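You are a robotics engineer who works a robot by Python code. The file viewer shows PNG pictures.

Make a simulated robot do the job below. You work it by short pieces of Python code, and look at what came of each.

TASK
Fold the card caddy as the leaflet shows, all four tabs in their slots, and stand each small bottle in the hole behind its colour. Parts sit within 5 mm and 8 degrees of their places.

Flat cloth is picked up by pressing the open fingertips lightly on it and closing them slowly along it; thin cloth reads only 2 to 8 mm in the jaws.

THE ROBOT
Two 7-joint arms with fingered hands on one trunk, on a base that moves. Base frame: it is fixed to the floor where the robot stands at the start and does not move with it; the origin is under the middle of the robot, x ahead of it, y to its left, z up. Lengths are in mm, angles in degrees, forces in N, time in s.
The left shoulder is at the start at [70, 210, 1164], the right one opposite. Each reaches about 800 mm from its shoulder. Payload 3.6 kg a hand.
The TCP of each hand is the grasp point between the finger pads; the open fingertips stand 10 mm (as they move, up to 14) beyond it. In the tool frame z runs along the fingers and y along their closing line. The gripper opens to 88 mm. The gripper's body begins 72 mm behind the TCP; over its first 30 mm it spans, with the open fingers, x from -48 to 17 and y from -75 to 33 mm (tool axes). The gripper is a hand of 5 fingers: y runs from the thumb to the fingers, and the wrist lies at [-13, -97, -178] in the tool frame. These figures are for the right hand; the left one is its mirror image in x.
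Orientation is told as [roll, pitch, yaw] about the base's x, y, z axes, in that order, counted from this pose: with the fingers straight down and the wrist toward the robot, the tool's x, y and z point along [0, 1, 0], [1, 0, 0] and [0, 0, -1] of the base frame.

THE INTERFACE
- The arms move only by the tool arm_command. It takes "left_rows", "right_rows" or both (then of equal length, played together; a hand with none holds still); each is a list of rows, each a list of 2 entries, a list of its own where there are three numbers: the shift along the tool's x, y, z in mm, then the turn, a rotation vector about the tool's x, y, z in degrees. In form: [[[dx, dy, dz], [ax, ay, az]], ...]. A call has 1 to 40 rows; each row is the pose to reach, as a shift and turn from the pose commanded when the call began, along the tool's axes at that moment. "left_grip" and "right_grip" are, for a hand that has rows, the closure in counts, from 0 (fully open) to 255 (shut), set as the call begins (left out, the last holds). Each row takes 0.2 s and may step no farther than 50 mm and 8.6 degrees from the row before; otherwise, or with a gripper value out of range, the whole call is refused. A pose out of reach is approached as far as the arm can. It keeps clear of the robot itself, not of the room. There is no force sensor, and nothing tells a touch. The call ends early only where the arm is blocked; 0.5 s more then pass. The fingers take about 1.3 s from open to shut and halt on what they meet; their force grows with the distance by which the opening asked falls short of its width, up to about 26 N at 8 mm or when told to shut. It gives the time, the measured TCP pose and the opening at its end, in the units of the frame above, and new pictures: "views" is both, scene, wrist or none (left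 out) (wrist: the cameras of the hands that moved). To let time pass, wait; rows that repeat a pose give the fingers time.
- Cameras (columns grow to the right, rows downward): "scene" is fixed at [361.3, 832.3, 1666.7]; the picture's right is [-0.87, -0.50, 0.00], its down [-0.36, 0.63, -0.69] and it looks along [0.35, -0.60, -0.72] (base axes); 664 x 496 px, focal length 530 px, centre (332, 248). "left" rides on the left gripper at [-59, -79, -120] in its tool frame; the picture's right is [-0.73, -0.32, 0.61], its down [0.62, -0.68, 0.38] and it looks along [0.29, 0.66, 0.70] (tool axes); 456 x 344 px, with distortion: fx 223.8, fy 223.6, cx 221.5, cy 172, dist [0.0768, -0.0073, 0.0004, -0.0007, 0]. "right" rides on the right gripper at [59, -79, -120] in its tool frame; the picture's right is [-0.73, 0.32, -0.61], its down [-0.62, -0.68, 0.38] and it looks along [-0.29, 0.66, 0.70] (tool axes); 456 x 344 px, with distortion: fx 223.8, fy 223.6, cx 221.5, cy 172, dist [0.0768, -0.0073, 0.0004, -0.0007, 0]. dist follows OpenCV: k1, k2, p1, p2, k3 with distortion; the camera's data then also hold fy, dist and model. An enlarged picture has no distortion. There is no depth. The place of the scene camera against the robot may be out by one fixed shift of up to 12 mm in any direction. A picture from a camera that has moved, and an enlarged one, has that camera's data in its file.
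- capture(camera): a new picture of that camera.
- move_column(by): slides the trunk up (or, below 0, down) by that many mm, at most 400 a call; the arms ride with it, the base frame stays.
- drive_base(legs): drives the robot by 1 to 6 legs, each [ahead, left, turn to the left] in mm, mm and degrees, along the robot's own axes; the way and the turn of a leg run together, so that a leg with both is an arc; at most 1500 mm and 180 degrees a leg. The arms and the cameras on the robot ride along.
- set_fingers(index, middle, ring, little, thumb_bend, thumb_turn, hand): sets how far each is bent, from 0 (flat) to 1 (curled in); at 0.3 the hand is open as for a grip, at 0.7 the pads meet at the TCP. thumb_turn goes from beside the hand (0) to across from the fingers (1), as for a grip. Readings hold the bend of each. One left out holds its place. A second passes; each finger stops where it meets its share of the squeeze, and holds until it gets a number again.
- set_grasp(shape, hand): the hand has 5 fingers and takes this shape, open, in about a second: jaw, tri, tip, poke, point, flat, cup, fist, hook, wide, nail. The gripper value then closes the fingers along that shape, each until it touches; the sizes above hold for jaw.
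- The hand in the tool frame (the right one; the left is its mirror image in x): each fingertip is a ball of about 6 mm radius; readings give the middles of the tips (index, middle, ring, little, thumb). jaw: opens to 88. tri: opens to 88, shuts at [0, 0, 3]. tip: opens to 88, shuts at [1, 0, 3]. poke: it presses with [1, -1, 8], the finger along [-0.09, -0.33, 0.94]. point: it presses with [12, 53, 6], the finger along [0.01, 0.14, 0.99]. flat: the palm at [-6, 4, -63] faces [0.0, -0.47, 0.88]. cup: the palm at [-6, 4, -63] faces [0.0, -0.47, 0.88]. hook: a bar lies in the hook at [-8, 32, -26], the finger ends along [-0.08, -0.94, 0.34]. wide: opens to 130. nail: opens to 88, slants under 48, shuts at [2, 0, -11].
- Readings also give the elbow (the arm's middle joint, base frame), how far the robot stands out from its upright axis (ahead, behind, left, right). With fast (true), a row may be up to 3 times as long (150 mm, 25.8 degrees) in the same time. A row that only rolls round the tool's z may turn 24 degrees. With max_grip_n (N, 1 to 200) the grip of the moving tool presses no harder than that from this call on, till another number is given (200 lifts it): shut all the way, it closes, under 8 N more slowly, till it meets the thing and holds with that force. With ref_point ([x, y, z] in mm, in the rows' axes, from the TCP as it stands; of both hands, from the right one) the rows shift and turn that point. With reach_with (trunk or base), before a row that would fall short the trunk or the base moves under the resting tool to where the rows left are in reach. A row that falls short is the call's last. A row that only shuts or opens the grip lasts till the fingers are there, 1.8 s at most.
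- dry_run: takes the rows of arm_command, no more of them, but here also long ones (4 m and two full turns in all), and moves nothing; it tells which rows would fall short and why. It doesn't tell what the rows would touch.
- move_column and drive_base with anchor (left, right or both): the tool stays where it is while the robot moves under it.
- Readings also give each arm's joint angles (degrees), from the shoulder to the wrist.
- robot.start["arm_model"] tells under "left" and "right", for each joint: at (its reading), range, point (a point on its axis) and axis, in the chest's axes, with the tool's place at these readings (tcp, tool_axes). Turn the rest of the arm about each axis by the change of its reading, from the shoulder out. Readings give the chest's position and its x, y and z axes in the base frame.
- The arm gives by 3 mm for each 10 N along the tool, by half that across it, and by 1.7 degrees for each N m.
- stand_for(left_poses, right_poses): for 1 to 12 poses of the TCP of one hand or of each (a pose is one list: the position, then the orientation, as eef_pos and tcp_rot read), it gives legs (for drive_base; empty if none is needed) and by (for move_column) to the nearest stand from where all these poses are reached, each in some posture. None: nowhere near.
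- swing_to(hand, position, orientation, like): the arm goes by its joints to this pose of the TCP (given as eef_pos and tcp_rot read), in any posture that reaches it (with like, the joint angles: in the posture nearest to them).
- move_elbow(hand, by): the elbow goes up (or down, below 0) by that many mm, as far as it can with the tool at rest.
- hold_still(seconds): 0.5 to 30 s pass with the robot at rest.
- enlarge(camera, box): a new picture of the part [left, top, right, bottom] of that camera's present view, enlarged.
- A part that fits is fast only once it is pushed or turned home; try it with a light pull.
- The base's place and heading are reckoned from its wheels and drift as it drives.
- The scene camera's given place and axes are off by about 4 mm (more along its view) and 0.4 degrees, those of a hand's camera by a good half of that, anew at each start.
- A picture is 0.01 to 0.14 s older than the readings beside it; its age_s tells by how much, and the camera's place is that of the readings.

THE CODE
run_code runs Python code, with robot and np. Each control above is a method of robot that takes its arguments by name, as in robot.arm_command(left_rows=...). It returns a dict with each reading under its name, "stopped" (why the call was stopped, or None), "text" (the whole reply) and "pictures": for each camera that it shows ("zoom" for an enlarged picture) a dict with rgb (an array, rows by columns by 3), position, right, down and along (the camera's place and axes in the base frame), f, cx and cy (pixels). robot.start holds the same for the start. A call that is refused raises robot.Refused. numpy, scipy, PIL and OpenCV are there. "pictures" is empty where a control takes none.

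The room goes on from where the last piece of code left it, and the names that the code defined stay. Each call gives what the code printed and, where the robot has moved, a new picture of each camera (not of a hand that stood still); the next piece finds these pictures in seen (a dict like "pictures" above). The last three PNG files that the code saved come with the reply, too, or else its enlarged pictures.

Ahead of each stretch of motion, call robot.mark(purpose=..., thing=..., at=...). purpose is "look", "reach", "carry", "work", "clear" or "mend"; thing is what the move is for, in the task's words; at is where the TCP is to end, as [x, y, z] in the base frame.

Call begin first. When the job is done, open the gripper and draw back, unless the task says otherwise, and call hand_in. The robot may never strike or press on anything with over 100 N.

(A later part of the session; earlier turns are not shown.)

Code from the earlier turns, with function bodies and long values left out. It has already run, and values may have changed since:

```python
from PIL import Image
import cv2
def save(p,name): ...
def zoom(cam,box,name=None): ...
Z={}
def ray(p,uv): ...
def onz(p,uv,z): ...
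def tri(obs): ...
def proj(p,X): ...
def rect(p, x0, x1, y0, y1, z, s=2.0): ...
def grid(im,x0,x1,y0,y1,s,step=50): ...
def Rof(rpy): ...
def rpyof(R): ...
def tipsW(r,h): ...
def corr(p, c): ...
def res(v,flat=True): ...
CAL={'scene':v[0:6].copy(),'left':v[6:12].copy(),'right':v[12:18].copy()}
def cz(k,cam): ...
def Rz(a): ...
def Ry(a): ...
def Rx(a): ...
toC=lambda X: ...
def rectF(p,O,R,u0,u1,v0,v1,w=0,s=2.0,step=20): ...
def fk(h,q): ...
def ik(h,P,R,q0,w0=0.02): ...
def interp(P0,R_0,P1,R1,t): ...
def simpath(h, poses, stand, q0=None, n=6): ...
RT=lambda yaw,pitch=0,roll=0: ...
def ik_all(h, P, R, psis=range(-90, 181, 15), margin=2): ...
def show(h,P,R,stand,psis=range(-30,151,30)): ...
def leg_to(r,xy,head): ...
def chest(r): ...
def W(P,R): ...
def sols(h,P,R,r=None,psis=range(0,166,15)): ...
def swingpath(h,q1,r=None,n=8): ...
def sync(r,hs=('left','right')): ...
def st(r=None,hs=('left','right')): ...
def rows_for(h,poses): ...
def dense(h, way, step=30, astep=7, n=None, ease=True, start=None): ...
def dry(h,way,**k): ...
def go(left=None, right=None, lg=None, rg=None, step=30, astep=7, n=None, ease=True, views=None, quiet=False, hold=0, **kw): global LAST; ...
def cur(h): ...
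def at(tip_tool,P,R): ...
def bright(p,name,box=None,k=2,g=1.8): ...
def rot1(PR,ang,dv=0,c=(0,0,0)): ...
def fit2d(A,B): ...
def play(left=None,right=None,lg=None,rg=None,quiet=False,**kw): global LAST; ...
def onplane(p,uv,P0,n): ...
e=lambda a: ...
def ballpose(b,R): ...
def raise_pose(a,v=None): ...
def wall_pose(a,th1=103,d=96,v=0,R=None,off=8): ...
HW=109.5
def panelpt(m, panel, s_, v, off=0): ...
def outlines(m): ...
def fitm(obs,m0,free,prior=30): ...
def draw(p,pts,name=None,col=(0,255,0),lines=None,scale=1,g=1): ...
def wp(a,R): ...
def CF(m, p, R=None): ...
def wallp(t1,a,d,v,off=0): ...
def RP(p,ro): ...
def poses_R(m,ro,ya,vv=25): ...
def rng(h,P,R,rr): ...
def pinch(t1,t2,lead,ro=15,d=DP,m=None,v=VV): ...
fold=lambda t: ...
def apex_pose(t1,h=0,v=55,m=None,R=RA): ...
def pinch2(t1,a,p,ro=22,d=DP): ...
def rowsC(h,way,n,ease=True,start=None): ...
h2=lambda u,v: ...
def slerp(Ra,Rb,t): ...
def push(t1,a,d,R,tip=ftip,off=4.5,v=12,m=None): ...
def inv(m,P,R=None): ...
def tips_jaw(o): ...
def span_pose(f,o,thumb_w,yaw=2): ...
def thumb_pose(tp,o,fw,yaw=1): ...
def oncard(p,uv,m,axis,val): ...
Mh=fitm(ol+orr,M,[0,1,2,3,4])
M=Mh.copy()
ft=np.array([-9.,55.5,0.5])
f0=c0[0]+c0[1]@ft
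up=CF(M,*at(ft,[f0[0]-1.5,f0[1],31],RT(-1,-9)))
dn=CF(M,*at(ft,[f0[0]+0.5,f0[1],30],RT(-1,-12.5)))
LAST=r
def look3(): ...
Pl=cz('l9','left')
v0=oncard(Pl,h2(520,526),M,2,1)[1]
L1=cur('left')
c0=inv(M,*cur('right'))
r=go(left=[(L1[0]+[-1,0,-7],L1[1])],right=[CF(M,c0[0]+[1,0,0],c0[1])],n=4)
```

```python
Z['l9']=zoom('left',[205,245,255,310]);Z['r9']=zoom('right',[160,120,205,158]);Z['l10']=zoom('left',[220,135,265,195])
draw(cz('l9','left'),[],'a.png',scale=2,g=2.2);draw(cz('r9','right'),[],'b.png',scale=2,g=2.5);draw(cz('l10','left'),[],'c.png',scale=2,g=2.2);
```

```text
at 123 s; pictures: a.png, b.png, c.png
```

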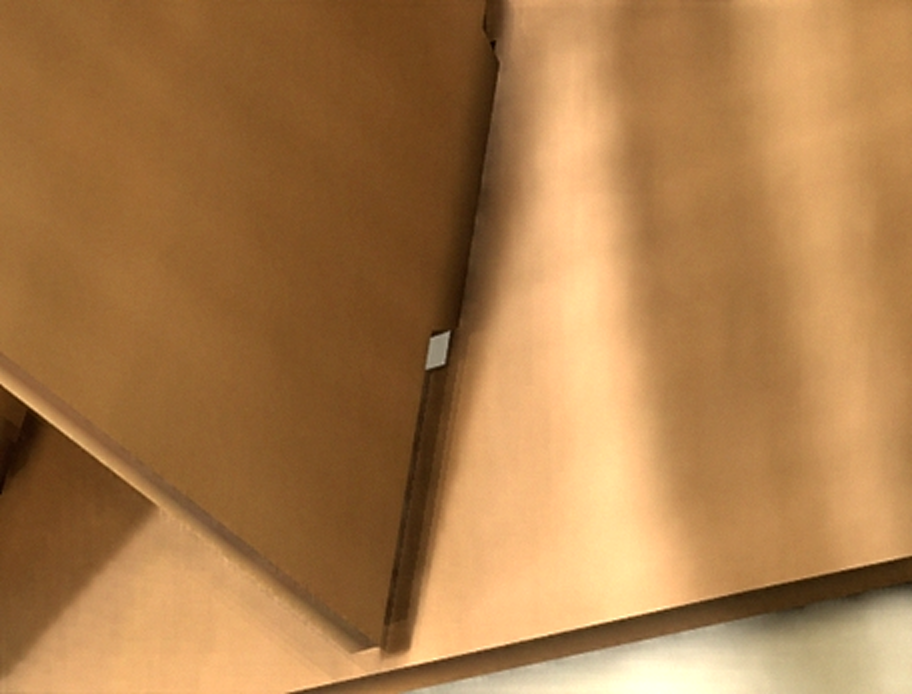

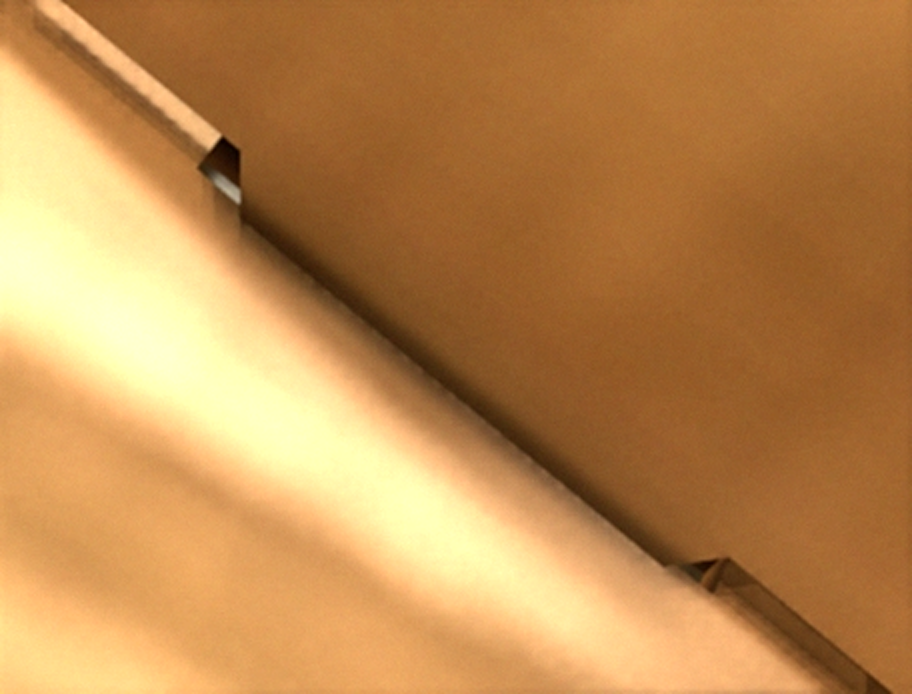

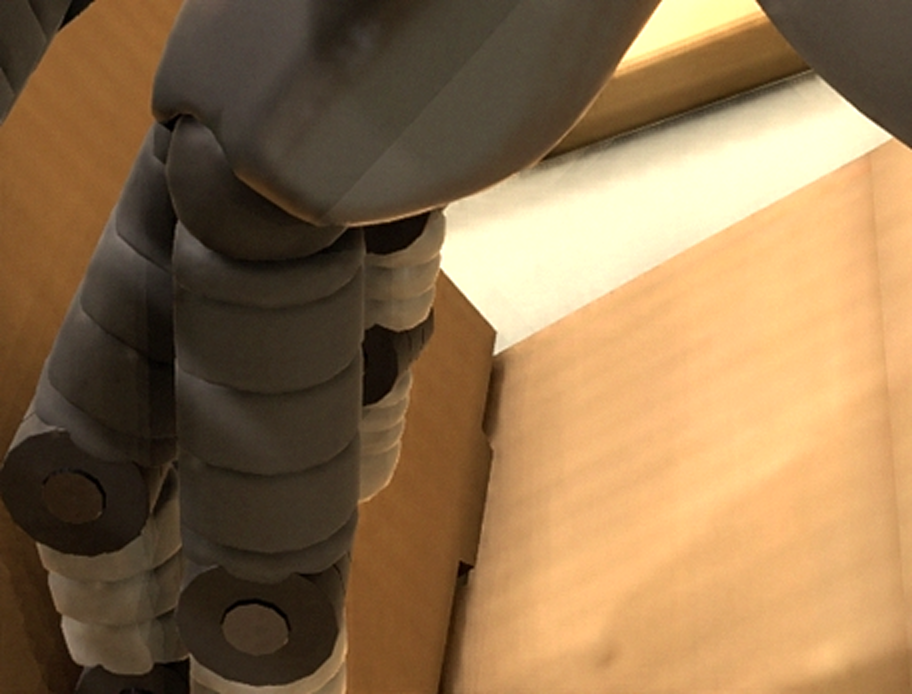

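```python
L1=cur('left');c0=inv(M,*cur('right'));f0=c0[0]+c0[1]@ft
r=go(left=[(L1[0]+[0,0,6.5],L1[1])],right=[CF(M,*at(ft,f0,RT(-1,-13.5)))],n=2,quiet=True)
r=robot.set_fingers(index=0.185,middle=0.185,ring=0.19,hand='right');LAST=r;st()
def look4():
    Z['l9']=zoom('left',[200,245,260,320]);Z['r9']=zoom('right',[155,115,205,158]);Z['l8']=zoom('left',[130,60,456,340])
    draw(cz('l9','left'),[],'a.png',scale=2,g=2.2);draw(cz('r9','right'),[],'b.png',scale=2,g=2.5);draw(cz('l8','left'),[],'c.png',scale=2,g=1.4,lines=outlines(M))
look4()
```

```text
left tcp [-128.5   75.2   65.2] err [ 0.7 -0.2  3.3] rot err [-0.2 -0.3  0.2] open 29.0 q [ 26  22 -47  83  82 -37 -50] elb [-406.  411.  214.]
   tips [[-109.6, 18.8, 109.9], [-85.3, 15.4, 119.5], [-67.7, 30.3, 128.6], [-61.2, 57.4, 118.9], [-144.0, 43.1, 126.1]] [0.09, 0.0, 0.0, 0.0, 0.7, 0.0]
right tcp [-132.3   13.7   18.8] err [-1.3 -1.   2.3] rot err [0.1 0.2 0.1] open 95.1 q [ 30  35 -72 101  -8 -55  73] elb [-415. -258.  244.]
   tips [[-74.8, 28.7, 36.4], [-70.7, 17.7, 31.1], [-71.0, -1.1, 36.2], [-84.1, -15.6, 46.1], [-177.4, 7.1, 5.8]] [0.19, 0.21, 0.21, 0.3, 0.33, 0.98]
at 125 s; pictures: scene, right, left, a.png, b.png, c.png
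```

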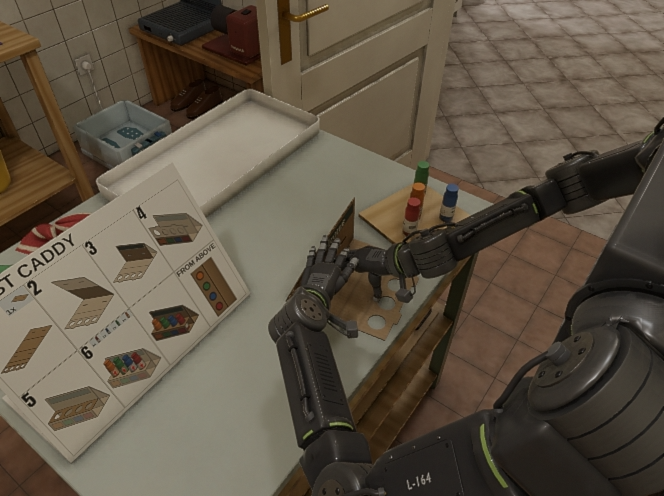

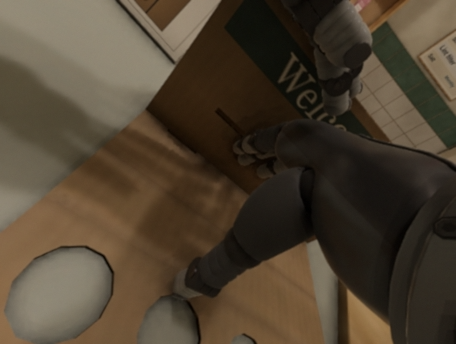

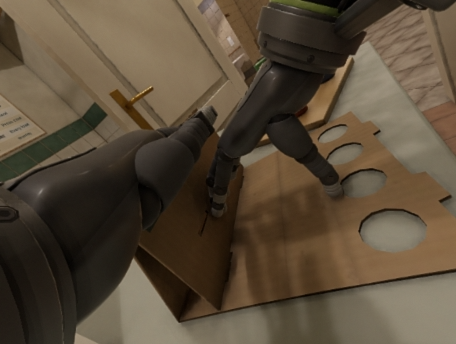

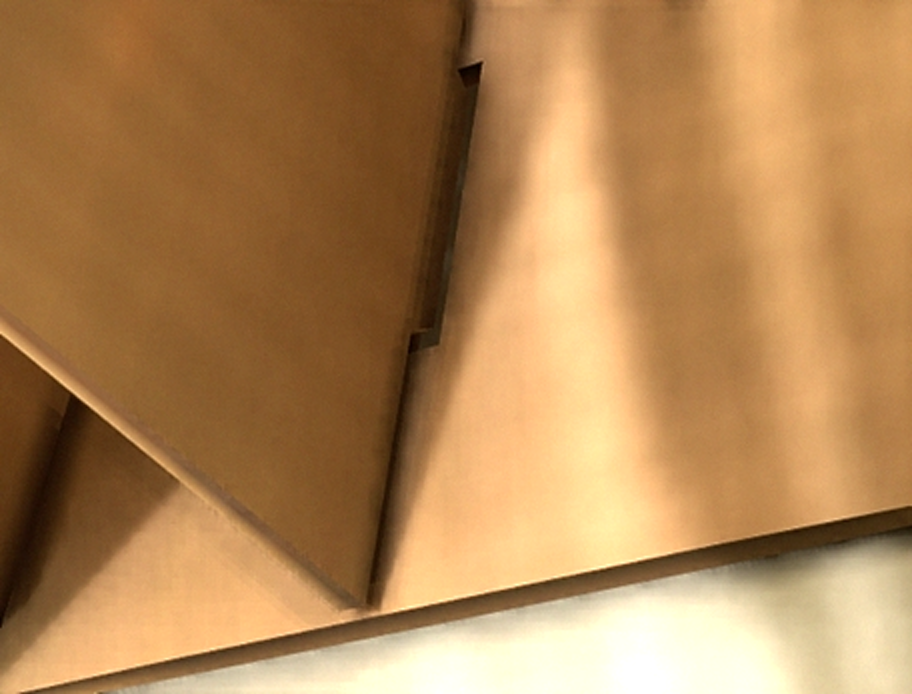

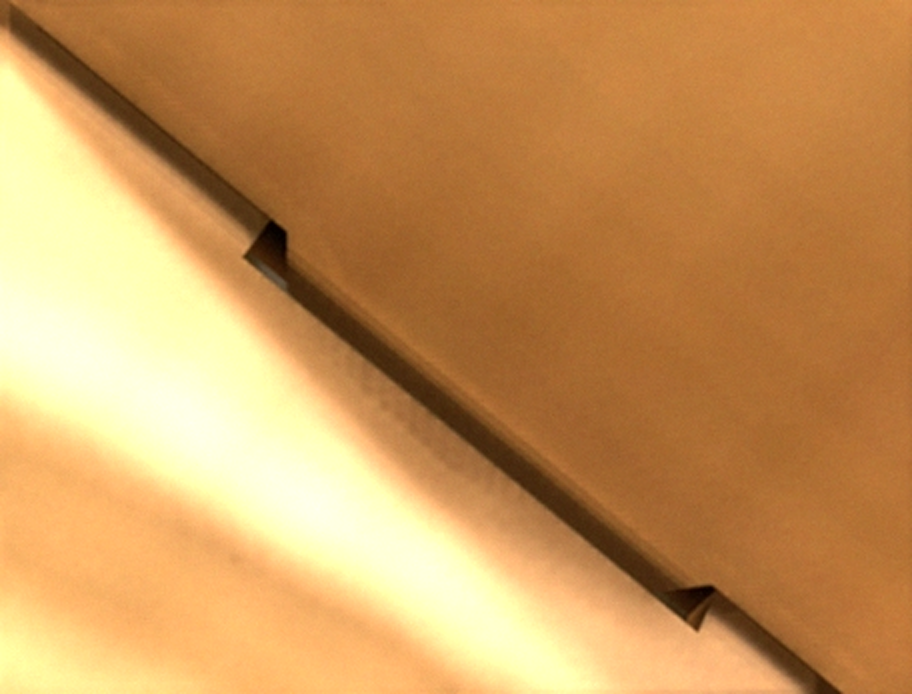

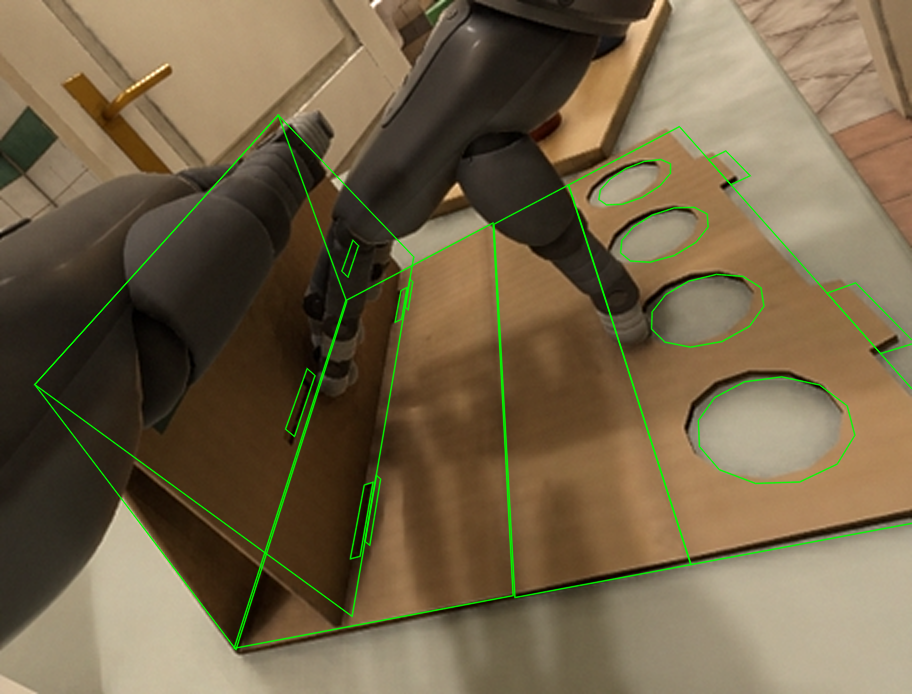

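```python
L1=cur('left');c0=inv(M,*cur('right'))
robot.mark(purpose='work',thing='wall tabs, pressed home',at=W(L1[0]+[0,0,-8],L1[1])[0].tolist())
r=go(left=[(L1[0]+[-1.5,0,-8],L1[1])],n=3,hold=1)
Z['l9']=zoom('left',[200,245,260,320]);draw(cz('l9','left'),[],'a.png',scale=2,g=2.2)
robot.mark(purpose='clear',thing='wall of the card caddy',at=W(*CF(M,c0[0]+[-22,0,14],c0[1]))[0].tolist())
r=go(right=[CF(M,c0[0]+[-4,0,6],c0[1]),CF(M,c0[0]+[-22,0,14],c0[1])],n=4)
Z['l9']=zoom('left',[200,245,260,320]);draw(cz('l9','left'),[],'b.png',scale=2,g=2.2)
Z['l10']=zoom('left',[215,140,270,205]);draw(cz('l10','left'),[],'c.png',scale=2,g=2.2);
```

```text
t 126.1 rows 3
left tcp [-129.6   76.1   62. ] err [1.1 0.7 8.1] rot err [-0.2 -1.   0.1] open 29.0 q [ 25  22 -46  82  83 -36 -52] elb [-408.  410.  215.]
   tips [[-111.4, 19.6, 106.9], [-87.3, 16.1, 116.8], [-69.7, 31.0, 126.1], [-62.4, 58.3, 120.8], [-146.0, 43.9, 122.7]] [0.09, 0.0, 0.0, 0.0, 0.7, 0.0]
t 127.5 rows 4
right tcp [-152.8   10.2   30.7] err [-0.1 -0.9  0.2] rot err [-0.   0.   0.1] open 94.9 q [ 29  38 -73 107 -10 -58  75] elb [-423. -272.  250.]
   tips [[-96.8, 24.8, 48.0], [-87.4, 11.5, 47.6], [-90.1, -4.5, 50.6], [-104.7, -19.1, 58.2], [-199.9, 4.2, 18.2]] [0.2, 0.18, 0.19, 0.3, 0.34, 0.98]
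at 128 s; pictures: scene, right, left, a.png, b.png, c.png
```

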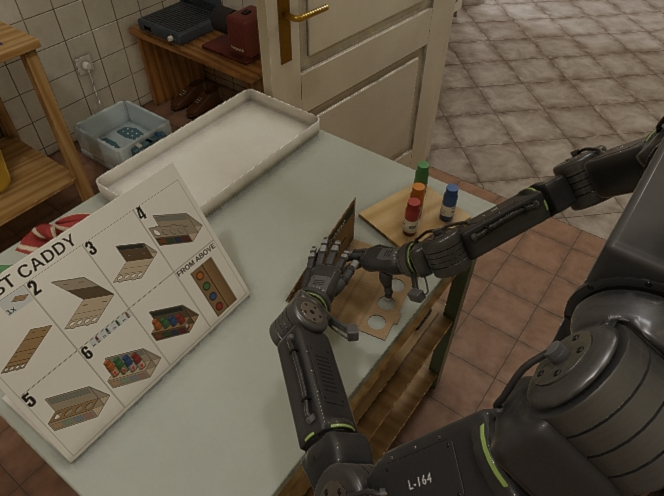

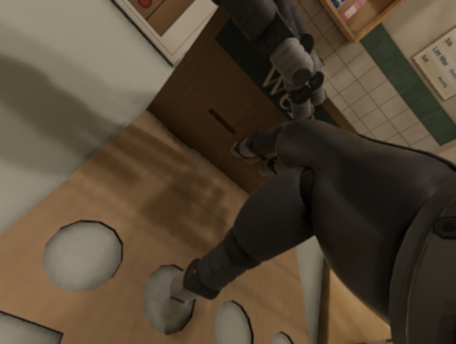

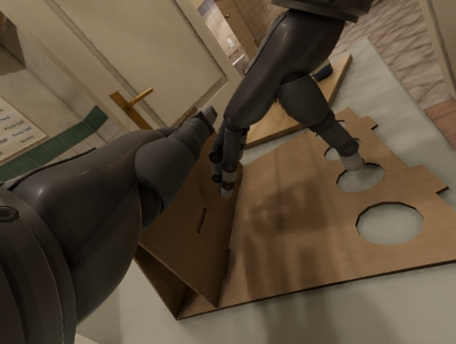

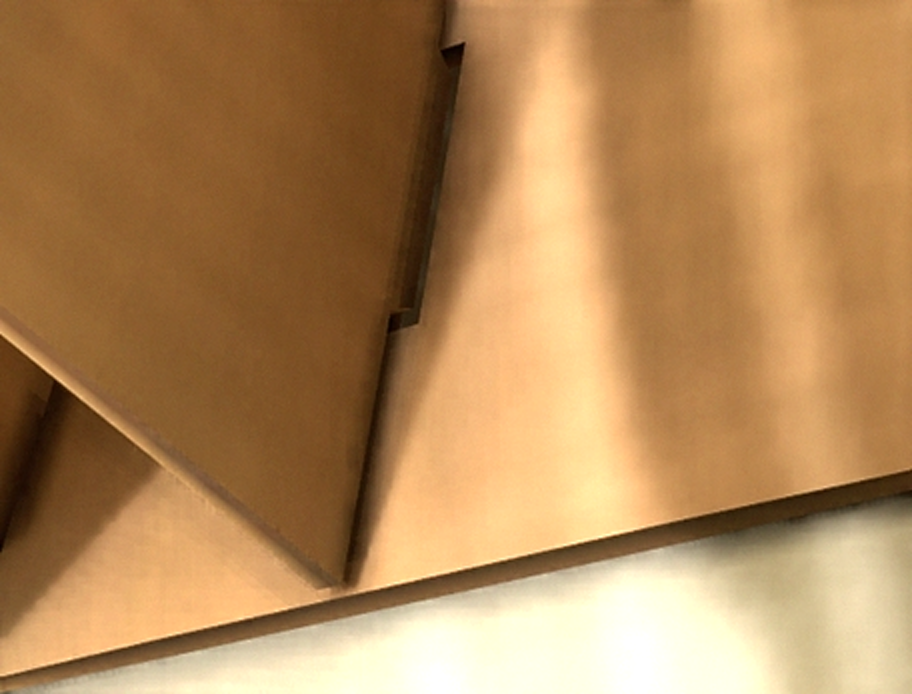

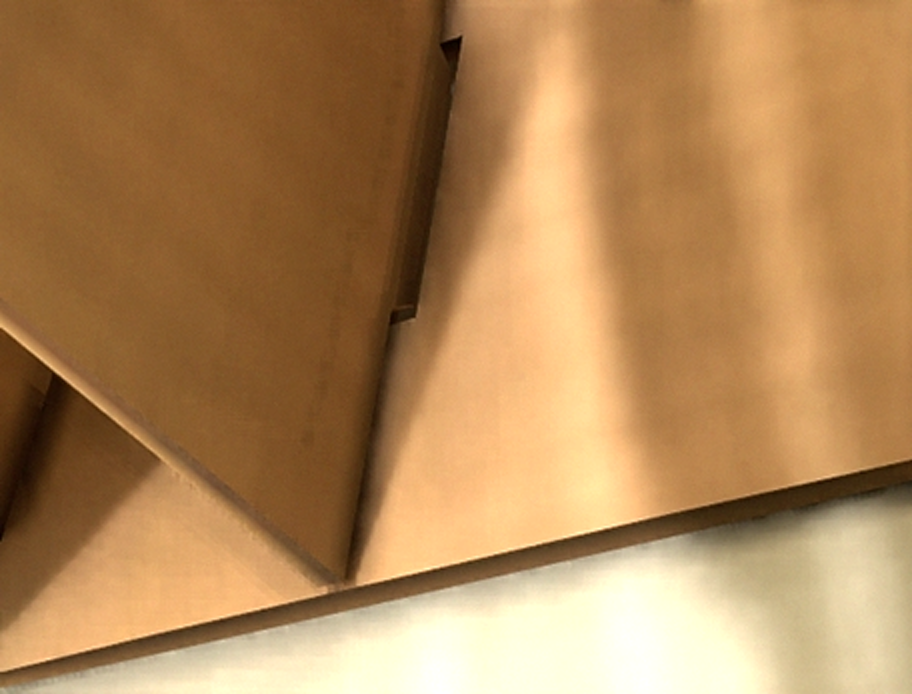

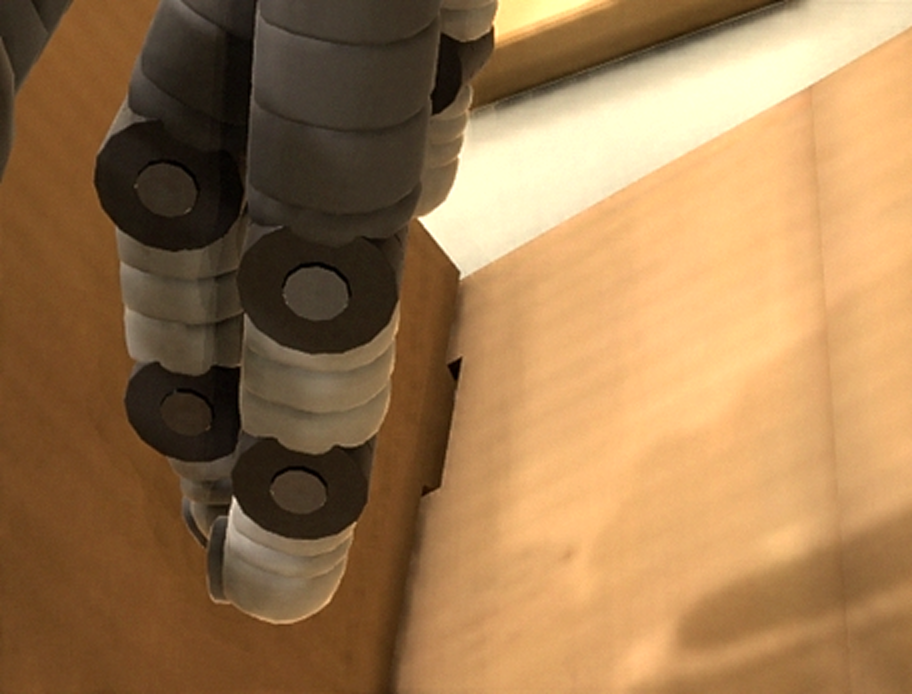

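```python
L1=cur('left')
robot.mark(purpose='clear',thing='ridge of the card caddy',at=W(L1[0]+[0,0,22],L1[1])[0].tolist())
r=go(left=[(L1[0]+[0,0,22],L1[1])],n=5)
Z['l9']=zoom('left',[195,235,265,320]);draw(cz('l9','left'),[],'a.png',scale=2,g=2.2)
Z['l8']=zoom('left',[130,60,456,340]);draw(cz('l8','left'),[],'c.png',scale=2,g=1.4)
Z['r9']=zoom('right',[150,0,330,170]);draw(cz('r9','right'),[],'b.png',scale=2,g=2.2);
```

```text
t 128.9 rows 5
left tcp [-132.    76.    76.4] err [-1.3  0.6  0.5] rot err [ 0.1 -0.  -0. ] open 29.0 q [ 26  24 -48  87  80 -37 -45] elb [-403.  420.  221.]
   tips [[-113.1, 19.3, 120.7], [-88.8, 15.7, 130.2], [-71.1, 30.5, 139.2], [-65.4, 57.3, 127.2], [-147.4, 43.6, 137.2]] [0.09, 0.0, 0.0, 0.0, 0.7, 0.0]
at 129 s; pictures: scene, left, a.png, c.png, b.png
```

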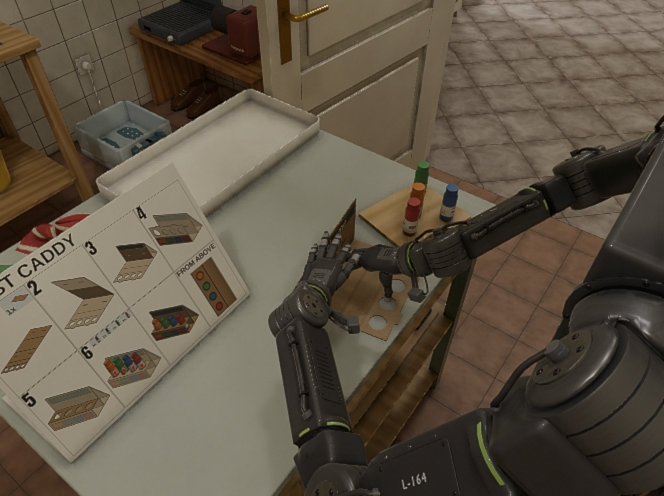

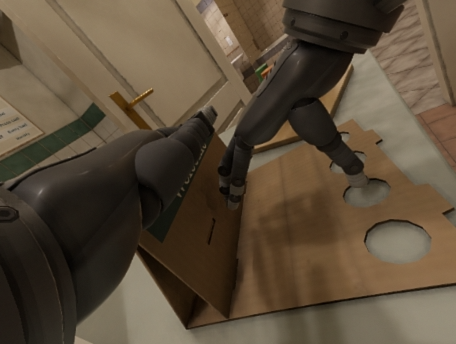

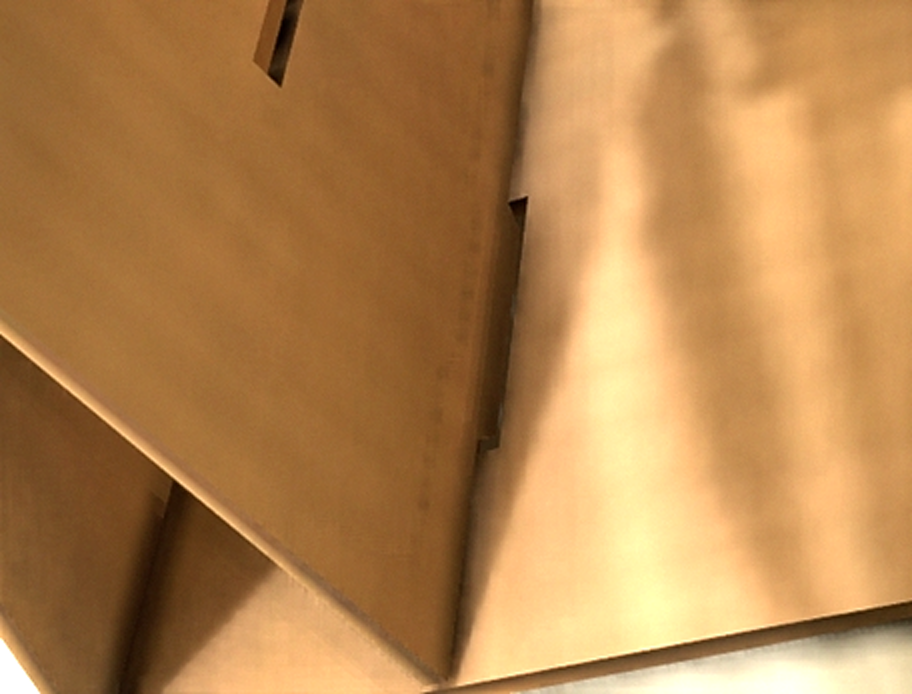

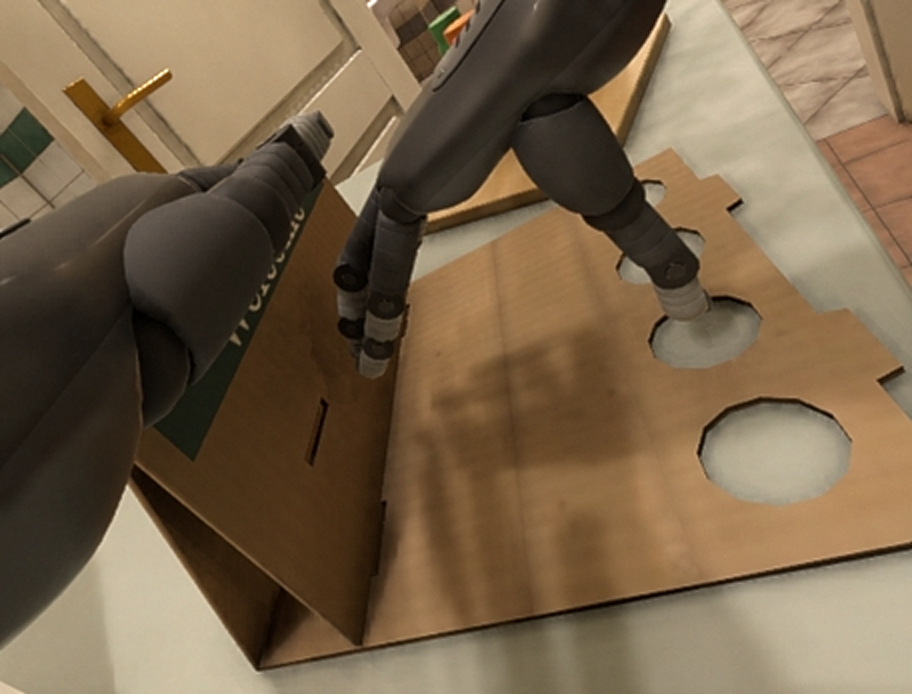

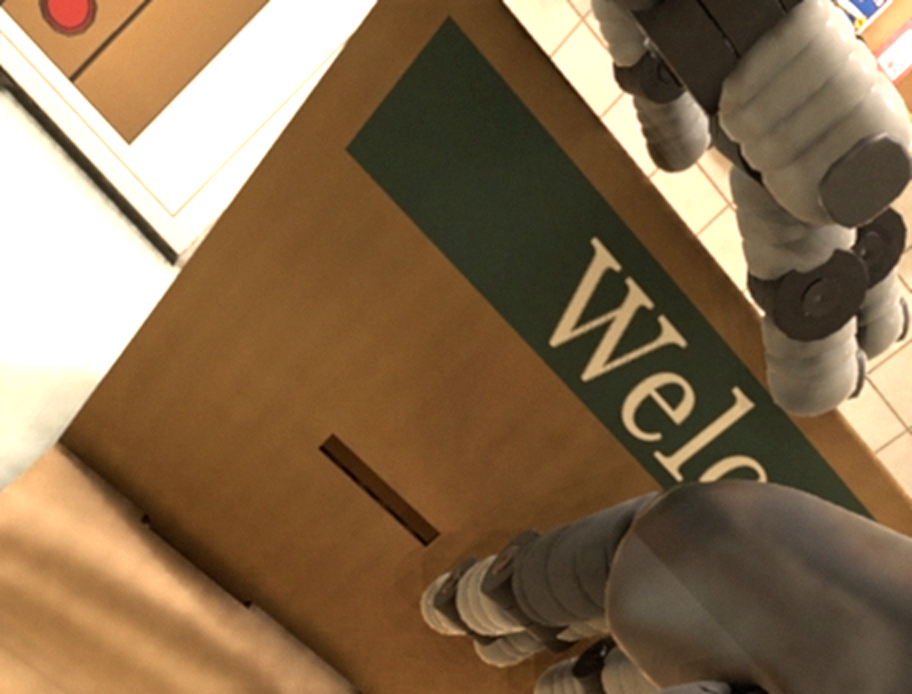

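```python
Pl=cz('l8','left')
Z['r7']=zoom('right',[0,90,330,344]);Pr=cz('r7','right');draw(Pr,tipsW(LAST,'right'),'a.png',scale=2,g=1.5)
Z['s6']=zoom('scene',[280,185,440,345]);draw(cz('s6','scene'),[],'b.png',g=1.3)
M[3:5]=[112.8,157.2]
ol=[(Pl,h2(360,644),'wall',117.5,HW,1),(Pl,h2(258,667),'base',0,HW),(Pl,h2(774,450),'shelf',28.3,78,-1),(Pl,h2(706,332),'shelf',28.3,26,-1),(Pl,h2(674,148),'shelf',58,-HW,-1),(Pl,h2(317,431),'wall',74.8,51.7,1),(Pl,h2(904,368),'shelf',65,65.5,-1)]
M=fitm(ol,M,[0,1,2]);Mt=fitm(ol,M,[0,1,2,3,4])
draw(Pl,[],'c.png',scale=2,g=1.4,lines=outlines(M))
print('board corner in caddy frame',inv(M,(-175,-137,0)),[np.round(inv(M,toC(x)),1) for x in tipsW(LAST,'right')])
```

```text
fit [-10.9   7.4  10.4 112.8 157.2   0.    0. ] max px 2.9
fit [-10.8   7.1  10.3 113.7 157.4   0.    0. ] max px 2.9
board corner in caddy frame [-187.46 -112.42    1.  ] [array([-80.1,  32.1,  49.1]), array([-74.2,  17.5,  48.6]), array([-79.8,   2.3,  51.6]), array([-96.8,  -9.4,  59.2]), array([-186.2,   30.6,   19.2])]
at 129 s; pictures: a.png, b.png, c.png
```

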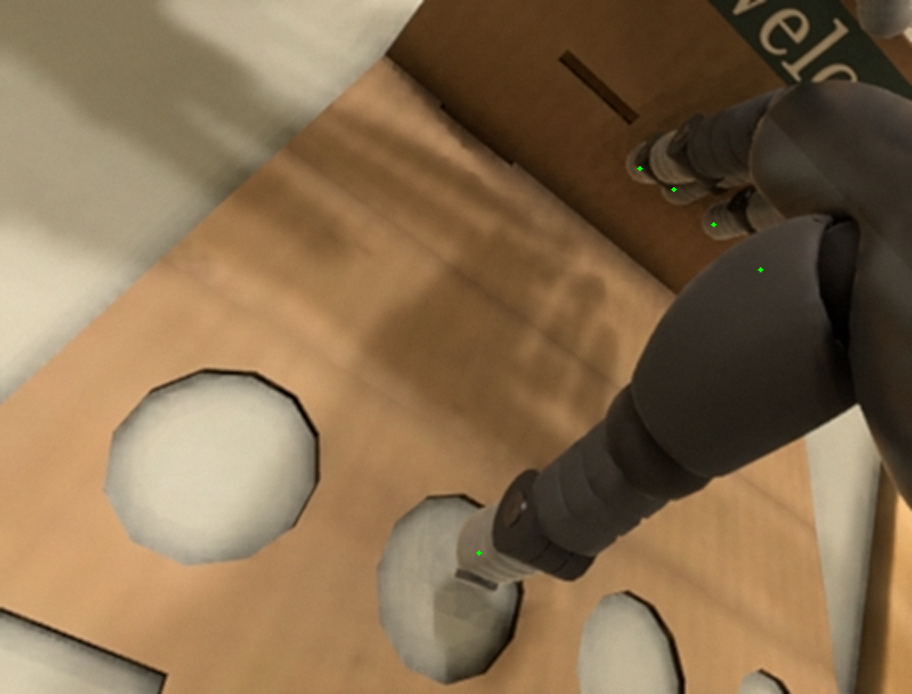

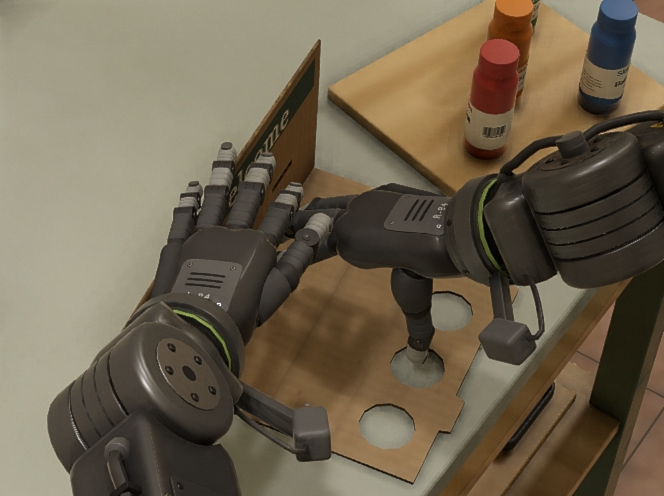

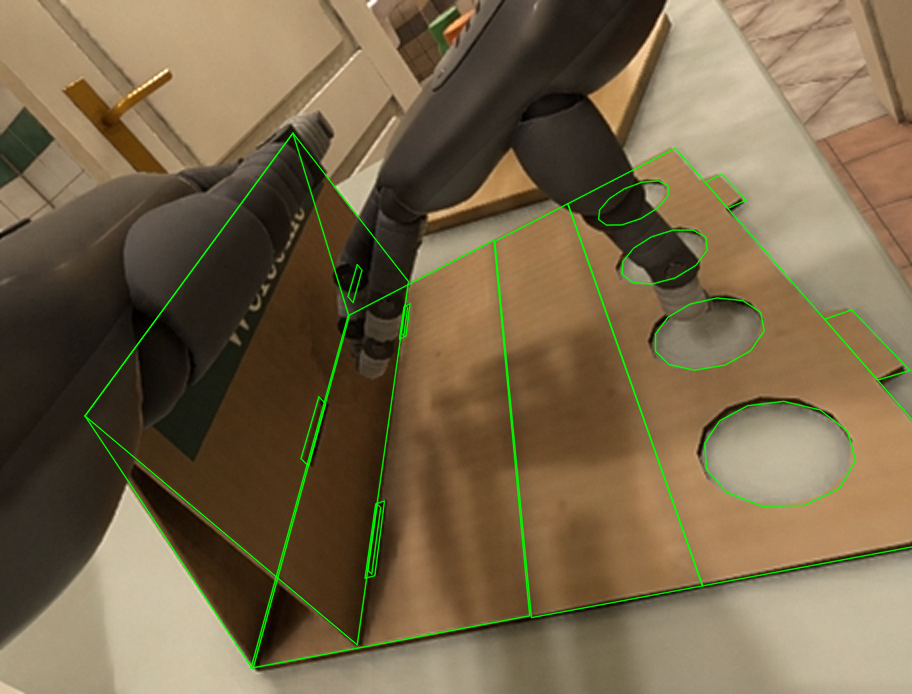

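```python
print(M); st(LAST,['left','right'])
p=robot.capture(camera='scene')
print(p['text'][:1500])
```

```text
[-10.86   7.35  10.38 112.8  157.2    0.     0.  ]
left tcp [-132.    76.    76.4] err [-1.3  0.6  0.5] rot err [ 0.1 -0.  -0. ] open 29.0 q [ 26  24 -48  87  80 -37 -45] elb [-403.  420.  221.]
   tips [[-113.1, 19.3, 120.7], [-88.8, 15.7, 130.2], [-71.1, 30.5, 139.2], [-65.4, 57.3, 127.2], [-147.4, 43.6, 137.2]] [0.09, 0.0, 0.0, 0.0, 0.7, 0.0]
right tcp [-152.5    9.9   30.7] err [ 0.2 -1.1  0.2] rot err [-0.   0.   0.1] open 95.2 q [ 29  38 -73 107 -10 -59  75] elb [-424. -275.  249.]
   tips [[-95.4, 24.5, 48.1], [-87.0, 11.2, 47.6], [-89.8, -4.8, 50.6], [-104.4, -19.3, 58.2], [-199.5, 3.9, 18.2]] [0.2, 0.18, 0.19, 0.3, 0.34, 0.98]
taken
at 129 s; pictures: none, as the robot has not moved
```

```python
p=robot.capture(camera='scene')['pictures']['scene']
Z['s_now']=p
uv=proj(p,np.array([W(CF(M,[-80,0,30]),np.eye(3))[0]]))[0];print(uv)
Z['a']=zoom('scene',[uv[0]-110,uv[1]-80,uv[0]+110,uv[1]+85])
draw(cz('a','scene'),[], 'a.png',lines=outlines(M))
Image.fromarray(cv2.resize(p['rgb'],None,fx=2,fy=2,interpolation=cv2.INTER_CUBIC)).save('s.png')
pr=robot.capture(camera='right')['pictures']['right'];Z['r_now']=pr
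draw(cz('r_now','right'),[],'r.png',lines=outlines(M),scale=2)
print(CAL)
```

```text
[346.52 267.9 ]
{'scene': array([-4.81, -1.36,  3.16, -0.22,  0.33, -0.28]), 'left': array([-1.83, -0.78, -1.3 ,  0.17, -0.15,  0.13]), 'right': array([-1.33,  0.9 ,  0.81, -0.01,  0.15, -0.18])}
at 129 s; pictures: a.png, s.png, r.png
```

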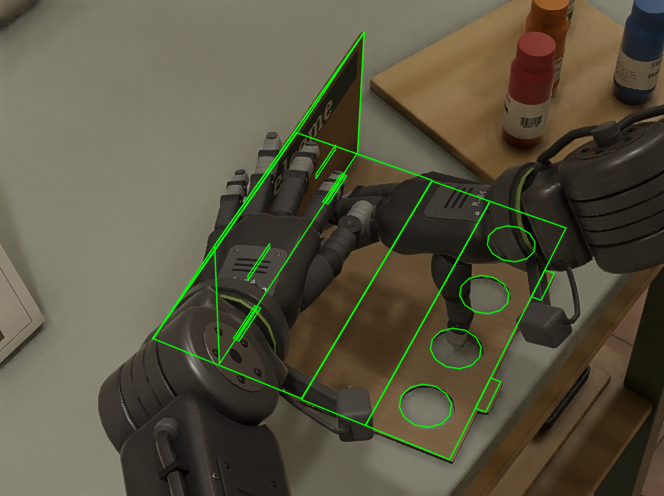

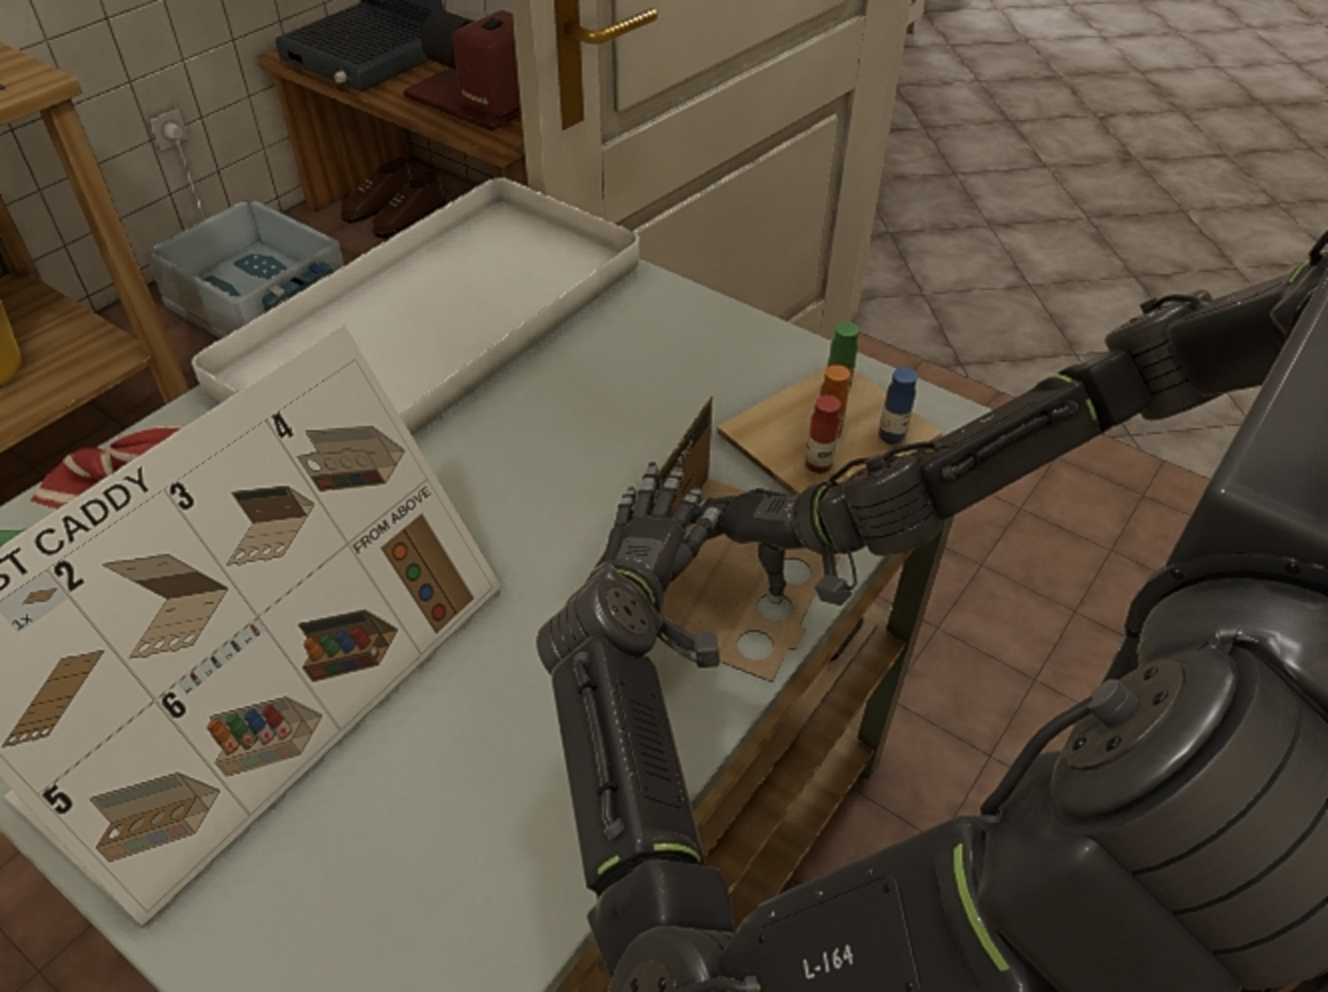

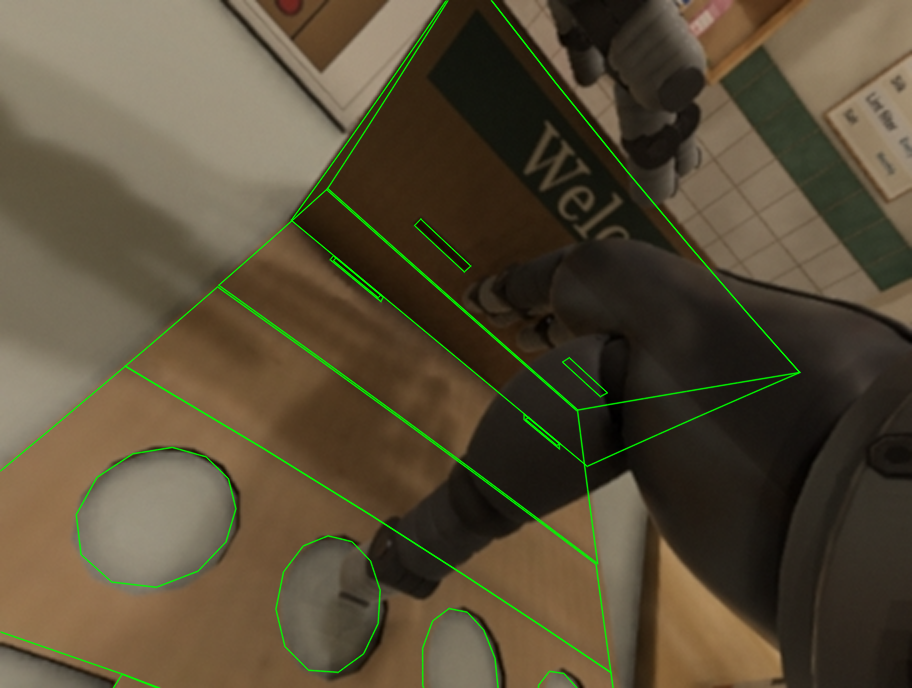

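```python
print(LAST['left_fingertips'],LAST['right_fingertips'])
for h in ('left','right'):
    P,R=cur(h);print(h,np.round(P,1),np.round(R,2).tolist())
M1=np.array([-82,21,0,112.8,157.2,0,0.])
l28=np.array([8.9,52.5,2.])
for yaw in (-90,-80,-70):
  for pit in (-20,-25,-32):
    P,R=at(l28,CF(M1,[-80,95,7]),RT(yaw,pit))
    th=P+R@np.array(LAST['left_fingertips'][4]);wr=P+R@np.array([13,-97,-178])
    print(yaw,pit,rng('left',*W(P,R),LAST) if False else rng('left',P,R,LAST),'thumb',np.round(th),'wrist',np.round(wr))
```

```text
[[-10.5, 72.7, -11.7], [9.1, 89.6, -16.5], [30.0, 89.1, -29.8], [47.2, 64.6, -31.0], [-34.1, 46.9, -40.3]] [[5.8, 61.1, -3.2], [-8.6, 67.1, -1.3], [-24.0, 62.8, -5.4], [-36.2, 48.4, -16.7], [1.2, -49.0, 1.1]]
left [-130.6   75.4   75.9] [[0.91, 0.4, 0.08], [0.39, -0.8, -0.46], [-0.12, 0.45, -0.88]]
right [-152.8   11.1   30.5] [[-0.15, 0.96, 0.23], [0.99, 0.15, 0.03], [-0.0, 0.23, -0.97]]
-90 -20 30-135(7) thumb [-205.  136.   44.] wrist [-158.  318.  124.]
-90 -25 30-135(6) thumb [-205.  139.   42.] wrist [-158.  328.  106.]
-90 -32 30-135(6) thumb [-205.  143.   39.] wrist [-158.  338.   79.]
-80 -20 15-135(8) thumb [-208.  128.   44.] wrist [-193.  316.  124.]
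-80 -25 15-135(8) thumb [-208.  131.   42.] wrist [-195.  325.  106.]
-80 -32 15-135(7) thumb [-209.  135.   39.] wrist [-197.  336.   79.]
-70 -20 0-105(8) thumb [-209.  120.   44.] wrist [-227.  307.  124.]
-70 -25 0-105(8) thumb [-210.  123.   42.] wrist [-231.  316.  106.]
-70 -32 0-105(7) thumb [-212.  127.   39.] wrist [-234.  326.   79.]
at 129 s; pictures: none, as the robot has not moved
```

```python
PL,RL=cur('left');PR,RR=cur('right')
Lpre=at(l28,CF(M1,[-84,155,45]),RT(-85,-25))
print(Lpre[0])
Lup=(PL+[0,8,26],RL)
Lmid=(np.array([-150,215,85.]),slerp(RL,Lpre[1],0.75) if True else None)
rowsL=rowsC('left',[Lup],2,ease=False)+rowsC('left',[Lmid,Lpre],10,start=Lup)
Rdn=(PR+[-3,0,-14.5],RR);Rend=(PR+[-77,50,-14.5],RR)
rowsR=rowsC('right',[Rdn],2,ease=False)+[Rdn]+rowsC('right',[Rend],9,start=Rdn)
tl=np.array(LAST['left_fingertips'])
for (P,R),(P2,R2) in zip(rowsL,rowsR):
    T=P+tl@R.T
    print(np.round(P),np.round(T[[0,1,2,3]]).astype(int).tolist(),'|',np.round(P2))
r=robot.dry_run(left_rows=rows_for('left',[W(*x) for x in rowsL]),right_rows=rows_for('right',[W(*x) for x in rowsR]));print(r['text'])
print(rng('right',*Rend,LAST))
```

```text
[-179.09  223.47   23.63]
[-131.   79.   89.] [[-112, 23, 133], [-87, 19, 143], [-70, 34, 152], [-64, 61, 140]] | [-154.   11.   23.]
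[-131.   83.  102.] [[-112, 27, 146], [-87, 23, 156], [-70, 38, 165], [-64, 65, 153]] | [-156.   11.   16.]
[-133.   98.  100.] [[-116, 40, 144], [-92, 36, 154], [-74, 50, 163], [-67, 77, 151]] | [-156.   11.   16.]
[-135.  115.   98.] [[-121, 57, 142], [-97, 52, 152], [-79, 66, 161], [-71, 92, 150]] | [-162.   15.   16.]
[-138.  136.   95.] [[-127, 77, 139], [-103, 71, 149], [-84, 84, 159], [-76, 110, 148]] | [-169.   20.   16.]
[-142.  159.   92.] [[-133, 99, 136], [-110, 92, 146], [-91, 104, 156], [-81, 130, 145]] | [-178.   26.   16.]
[-145.  183.   89.] [[-140, 122, 132], [-117, 114, 143], [-98, 125, 154], [-87, 151, 143]] | [-188.   33.   16.]
[-149.  206.   86.] [[-147, 145, 129], [-125, 136, 140], [-105, 146, 151], [-92, 172, 140]] | [-198.   39.   16.]
[-156.  217.   72.] [[-156, 156, 114], [-135, 145, 125], [-115, 155, 137], [-101, 180, 127]] | [-207.   46.   16.]
[-165.  219.   53.] [[-167, 158, 95], [-146, 147, 106], [-126, 156, 118], [-112, 181, 108]] | [-216.   52.   16.]
[-173.  222.   37.] [[-177, 160, 78], [-156, 149, 90], [-136, 157, 101], [-121, 182, 92]] | [-224.   57.   16.]
[-179.  223.   24.] [[-184, 162, 65], [-164, 150, 76], [-143, 158, 88], [-128, 182, 79]] | [-230.   61.   16.]
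every row is in reach
left fingertips at the last pose, as now bent (base frame): [[623.0, 367.0, 890.0], [642.0, 354.0, 901.0], [663.0, 359.0, 913.0], [681.0, 381.0, 903.0], [600.0, 403.0, 904.0]]
right fingertips at the last pose, as now bent (base frame): [[624.0, 279.0, 856.0], [631.0, 265.0, 856.0], [627.0, 249.0, 859.0], [610.0, 237.0, 866.0], [518.0, 271.0, 827.0]]
0-75(6)
at 129 s; pictures: scene
```

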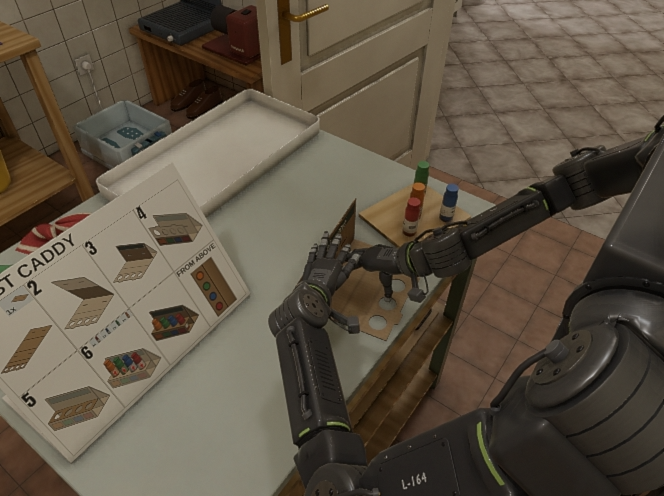

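```python
Lpre=at(l28,CF(M1,[-84,162,45]),RT(-85,-25))
Lmid=(np.array([-150,222,85.]),slerp(RL,Lpre[1],0.75))
rowsL=rowsC('left',[Lup],2,ease=False)+rowsC('left',[Lmid,Lpre],10,start=Lup)
robot.mark(purpose='work',thing='card caddy: draw it until the shelf overhangs the table edge',at=W(*Rend)[0].round().tolist())
r=play(rowsL,rowsR)
```

```text
t 132.7
left tcp [-175.8  231.2   23.2] err [ 3.3  0.8 -0.4] rot err [ 0.1  0.  -0.2] open 29.0 q [ 19  36 -37  79 106 -60 -90] elb [-444.  479.  230.]
   tips [[-181.2, 169.5, 64.4], [-160.5, 157.9, 75.9], [-140.2, 165.7, 87.7], [-124.9, 189.8, 78.5], [-207.6, 202.9, 79.5]] [0.09, 0.0, 0.0, 0.0, 0.7, 0.0]
right tcp [-230.8   60.5   16.5] err [-1.  -0.5  0.5] rot err [-0.   0.   0.1] open 96.7 q [ 21  33 -77 112 -22 -68  78] elb [-454. -245.  218.]
   tips [[-173.1, 77.2, 34.5], [-165.3, 61.9, 33.4], [-168.0, 45.9, 36.4], [-182.6, 31.3, 44.0], [-277.8, 54.6, 4.0]] [0.19, 0.18, 0.19, 0.3, 0.34, 0.98]
at 133 s; pictures: scene, right, left
```

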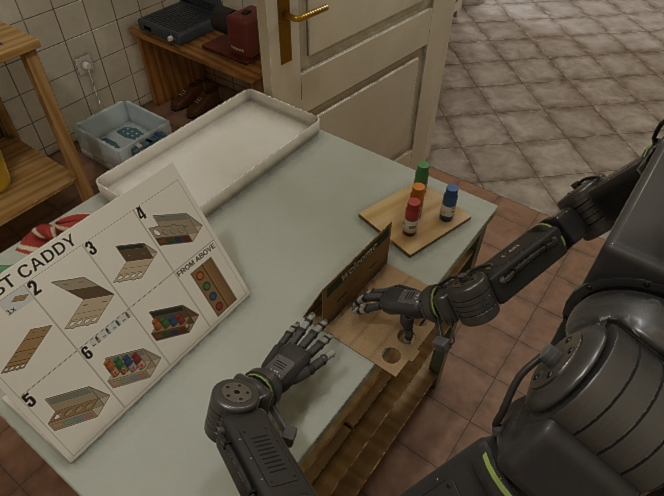

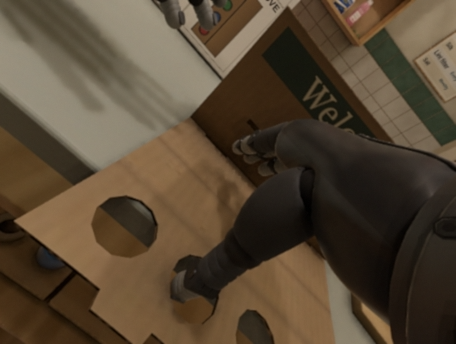

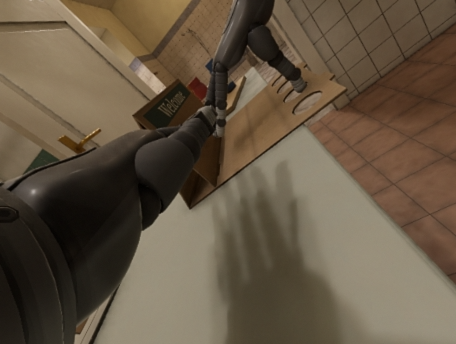

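```python
Z['r1']=seen['right'];Z['l1']=seen['left']
Z['a']=zoom('scene',[280,215,470,385])
draw(cz('a','scene'),[], 'a.png',lines=outlines(M1),scale=2,g=1.3)
draw(cz('r1','right'),[],'r.png',lines=outlines(M1),scale=2,g=1.3)
draw(cz('l1','left'),[],'l.png',lines=outlines(M1),scale=2,g=1.3)
```

```text
at 133 s; pictures: a.png, r.png, l.png
```

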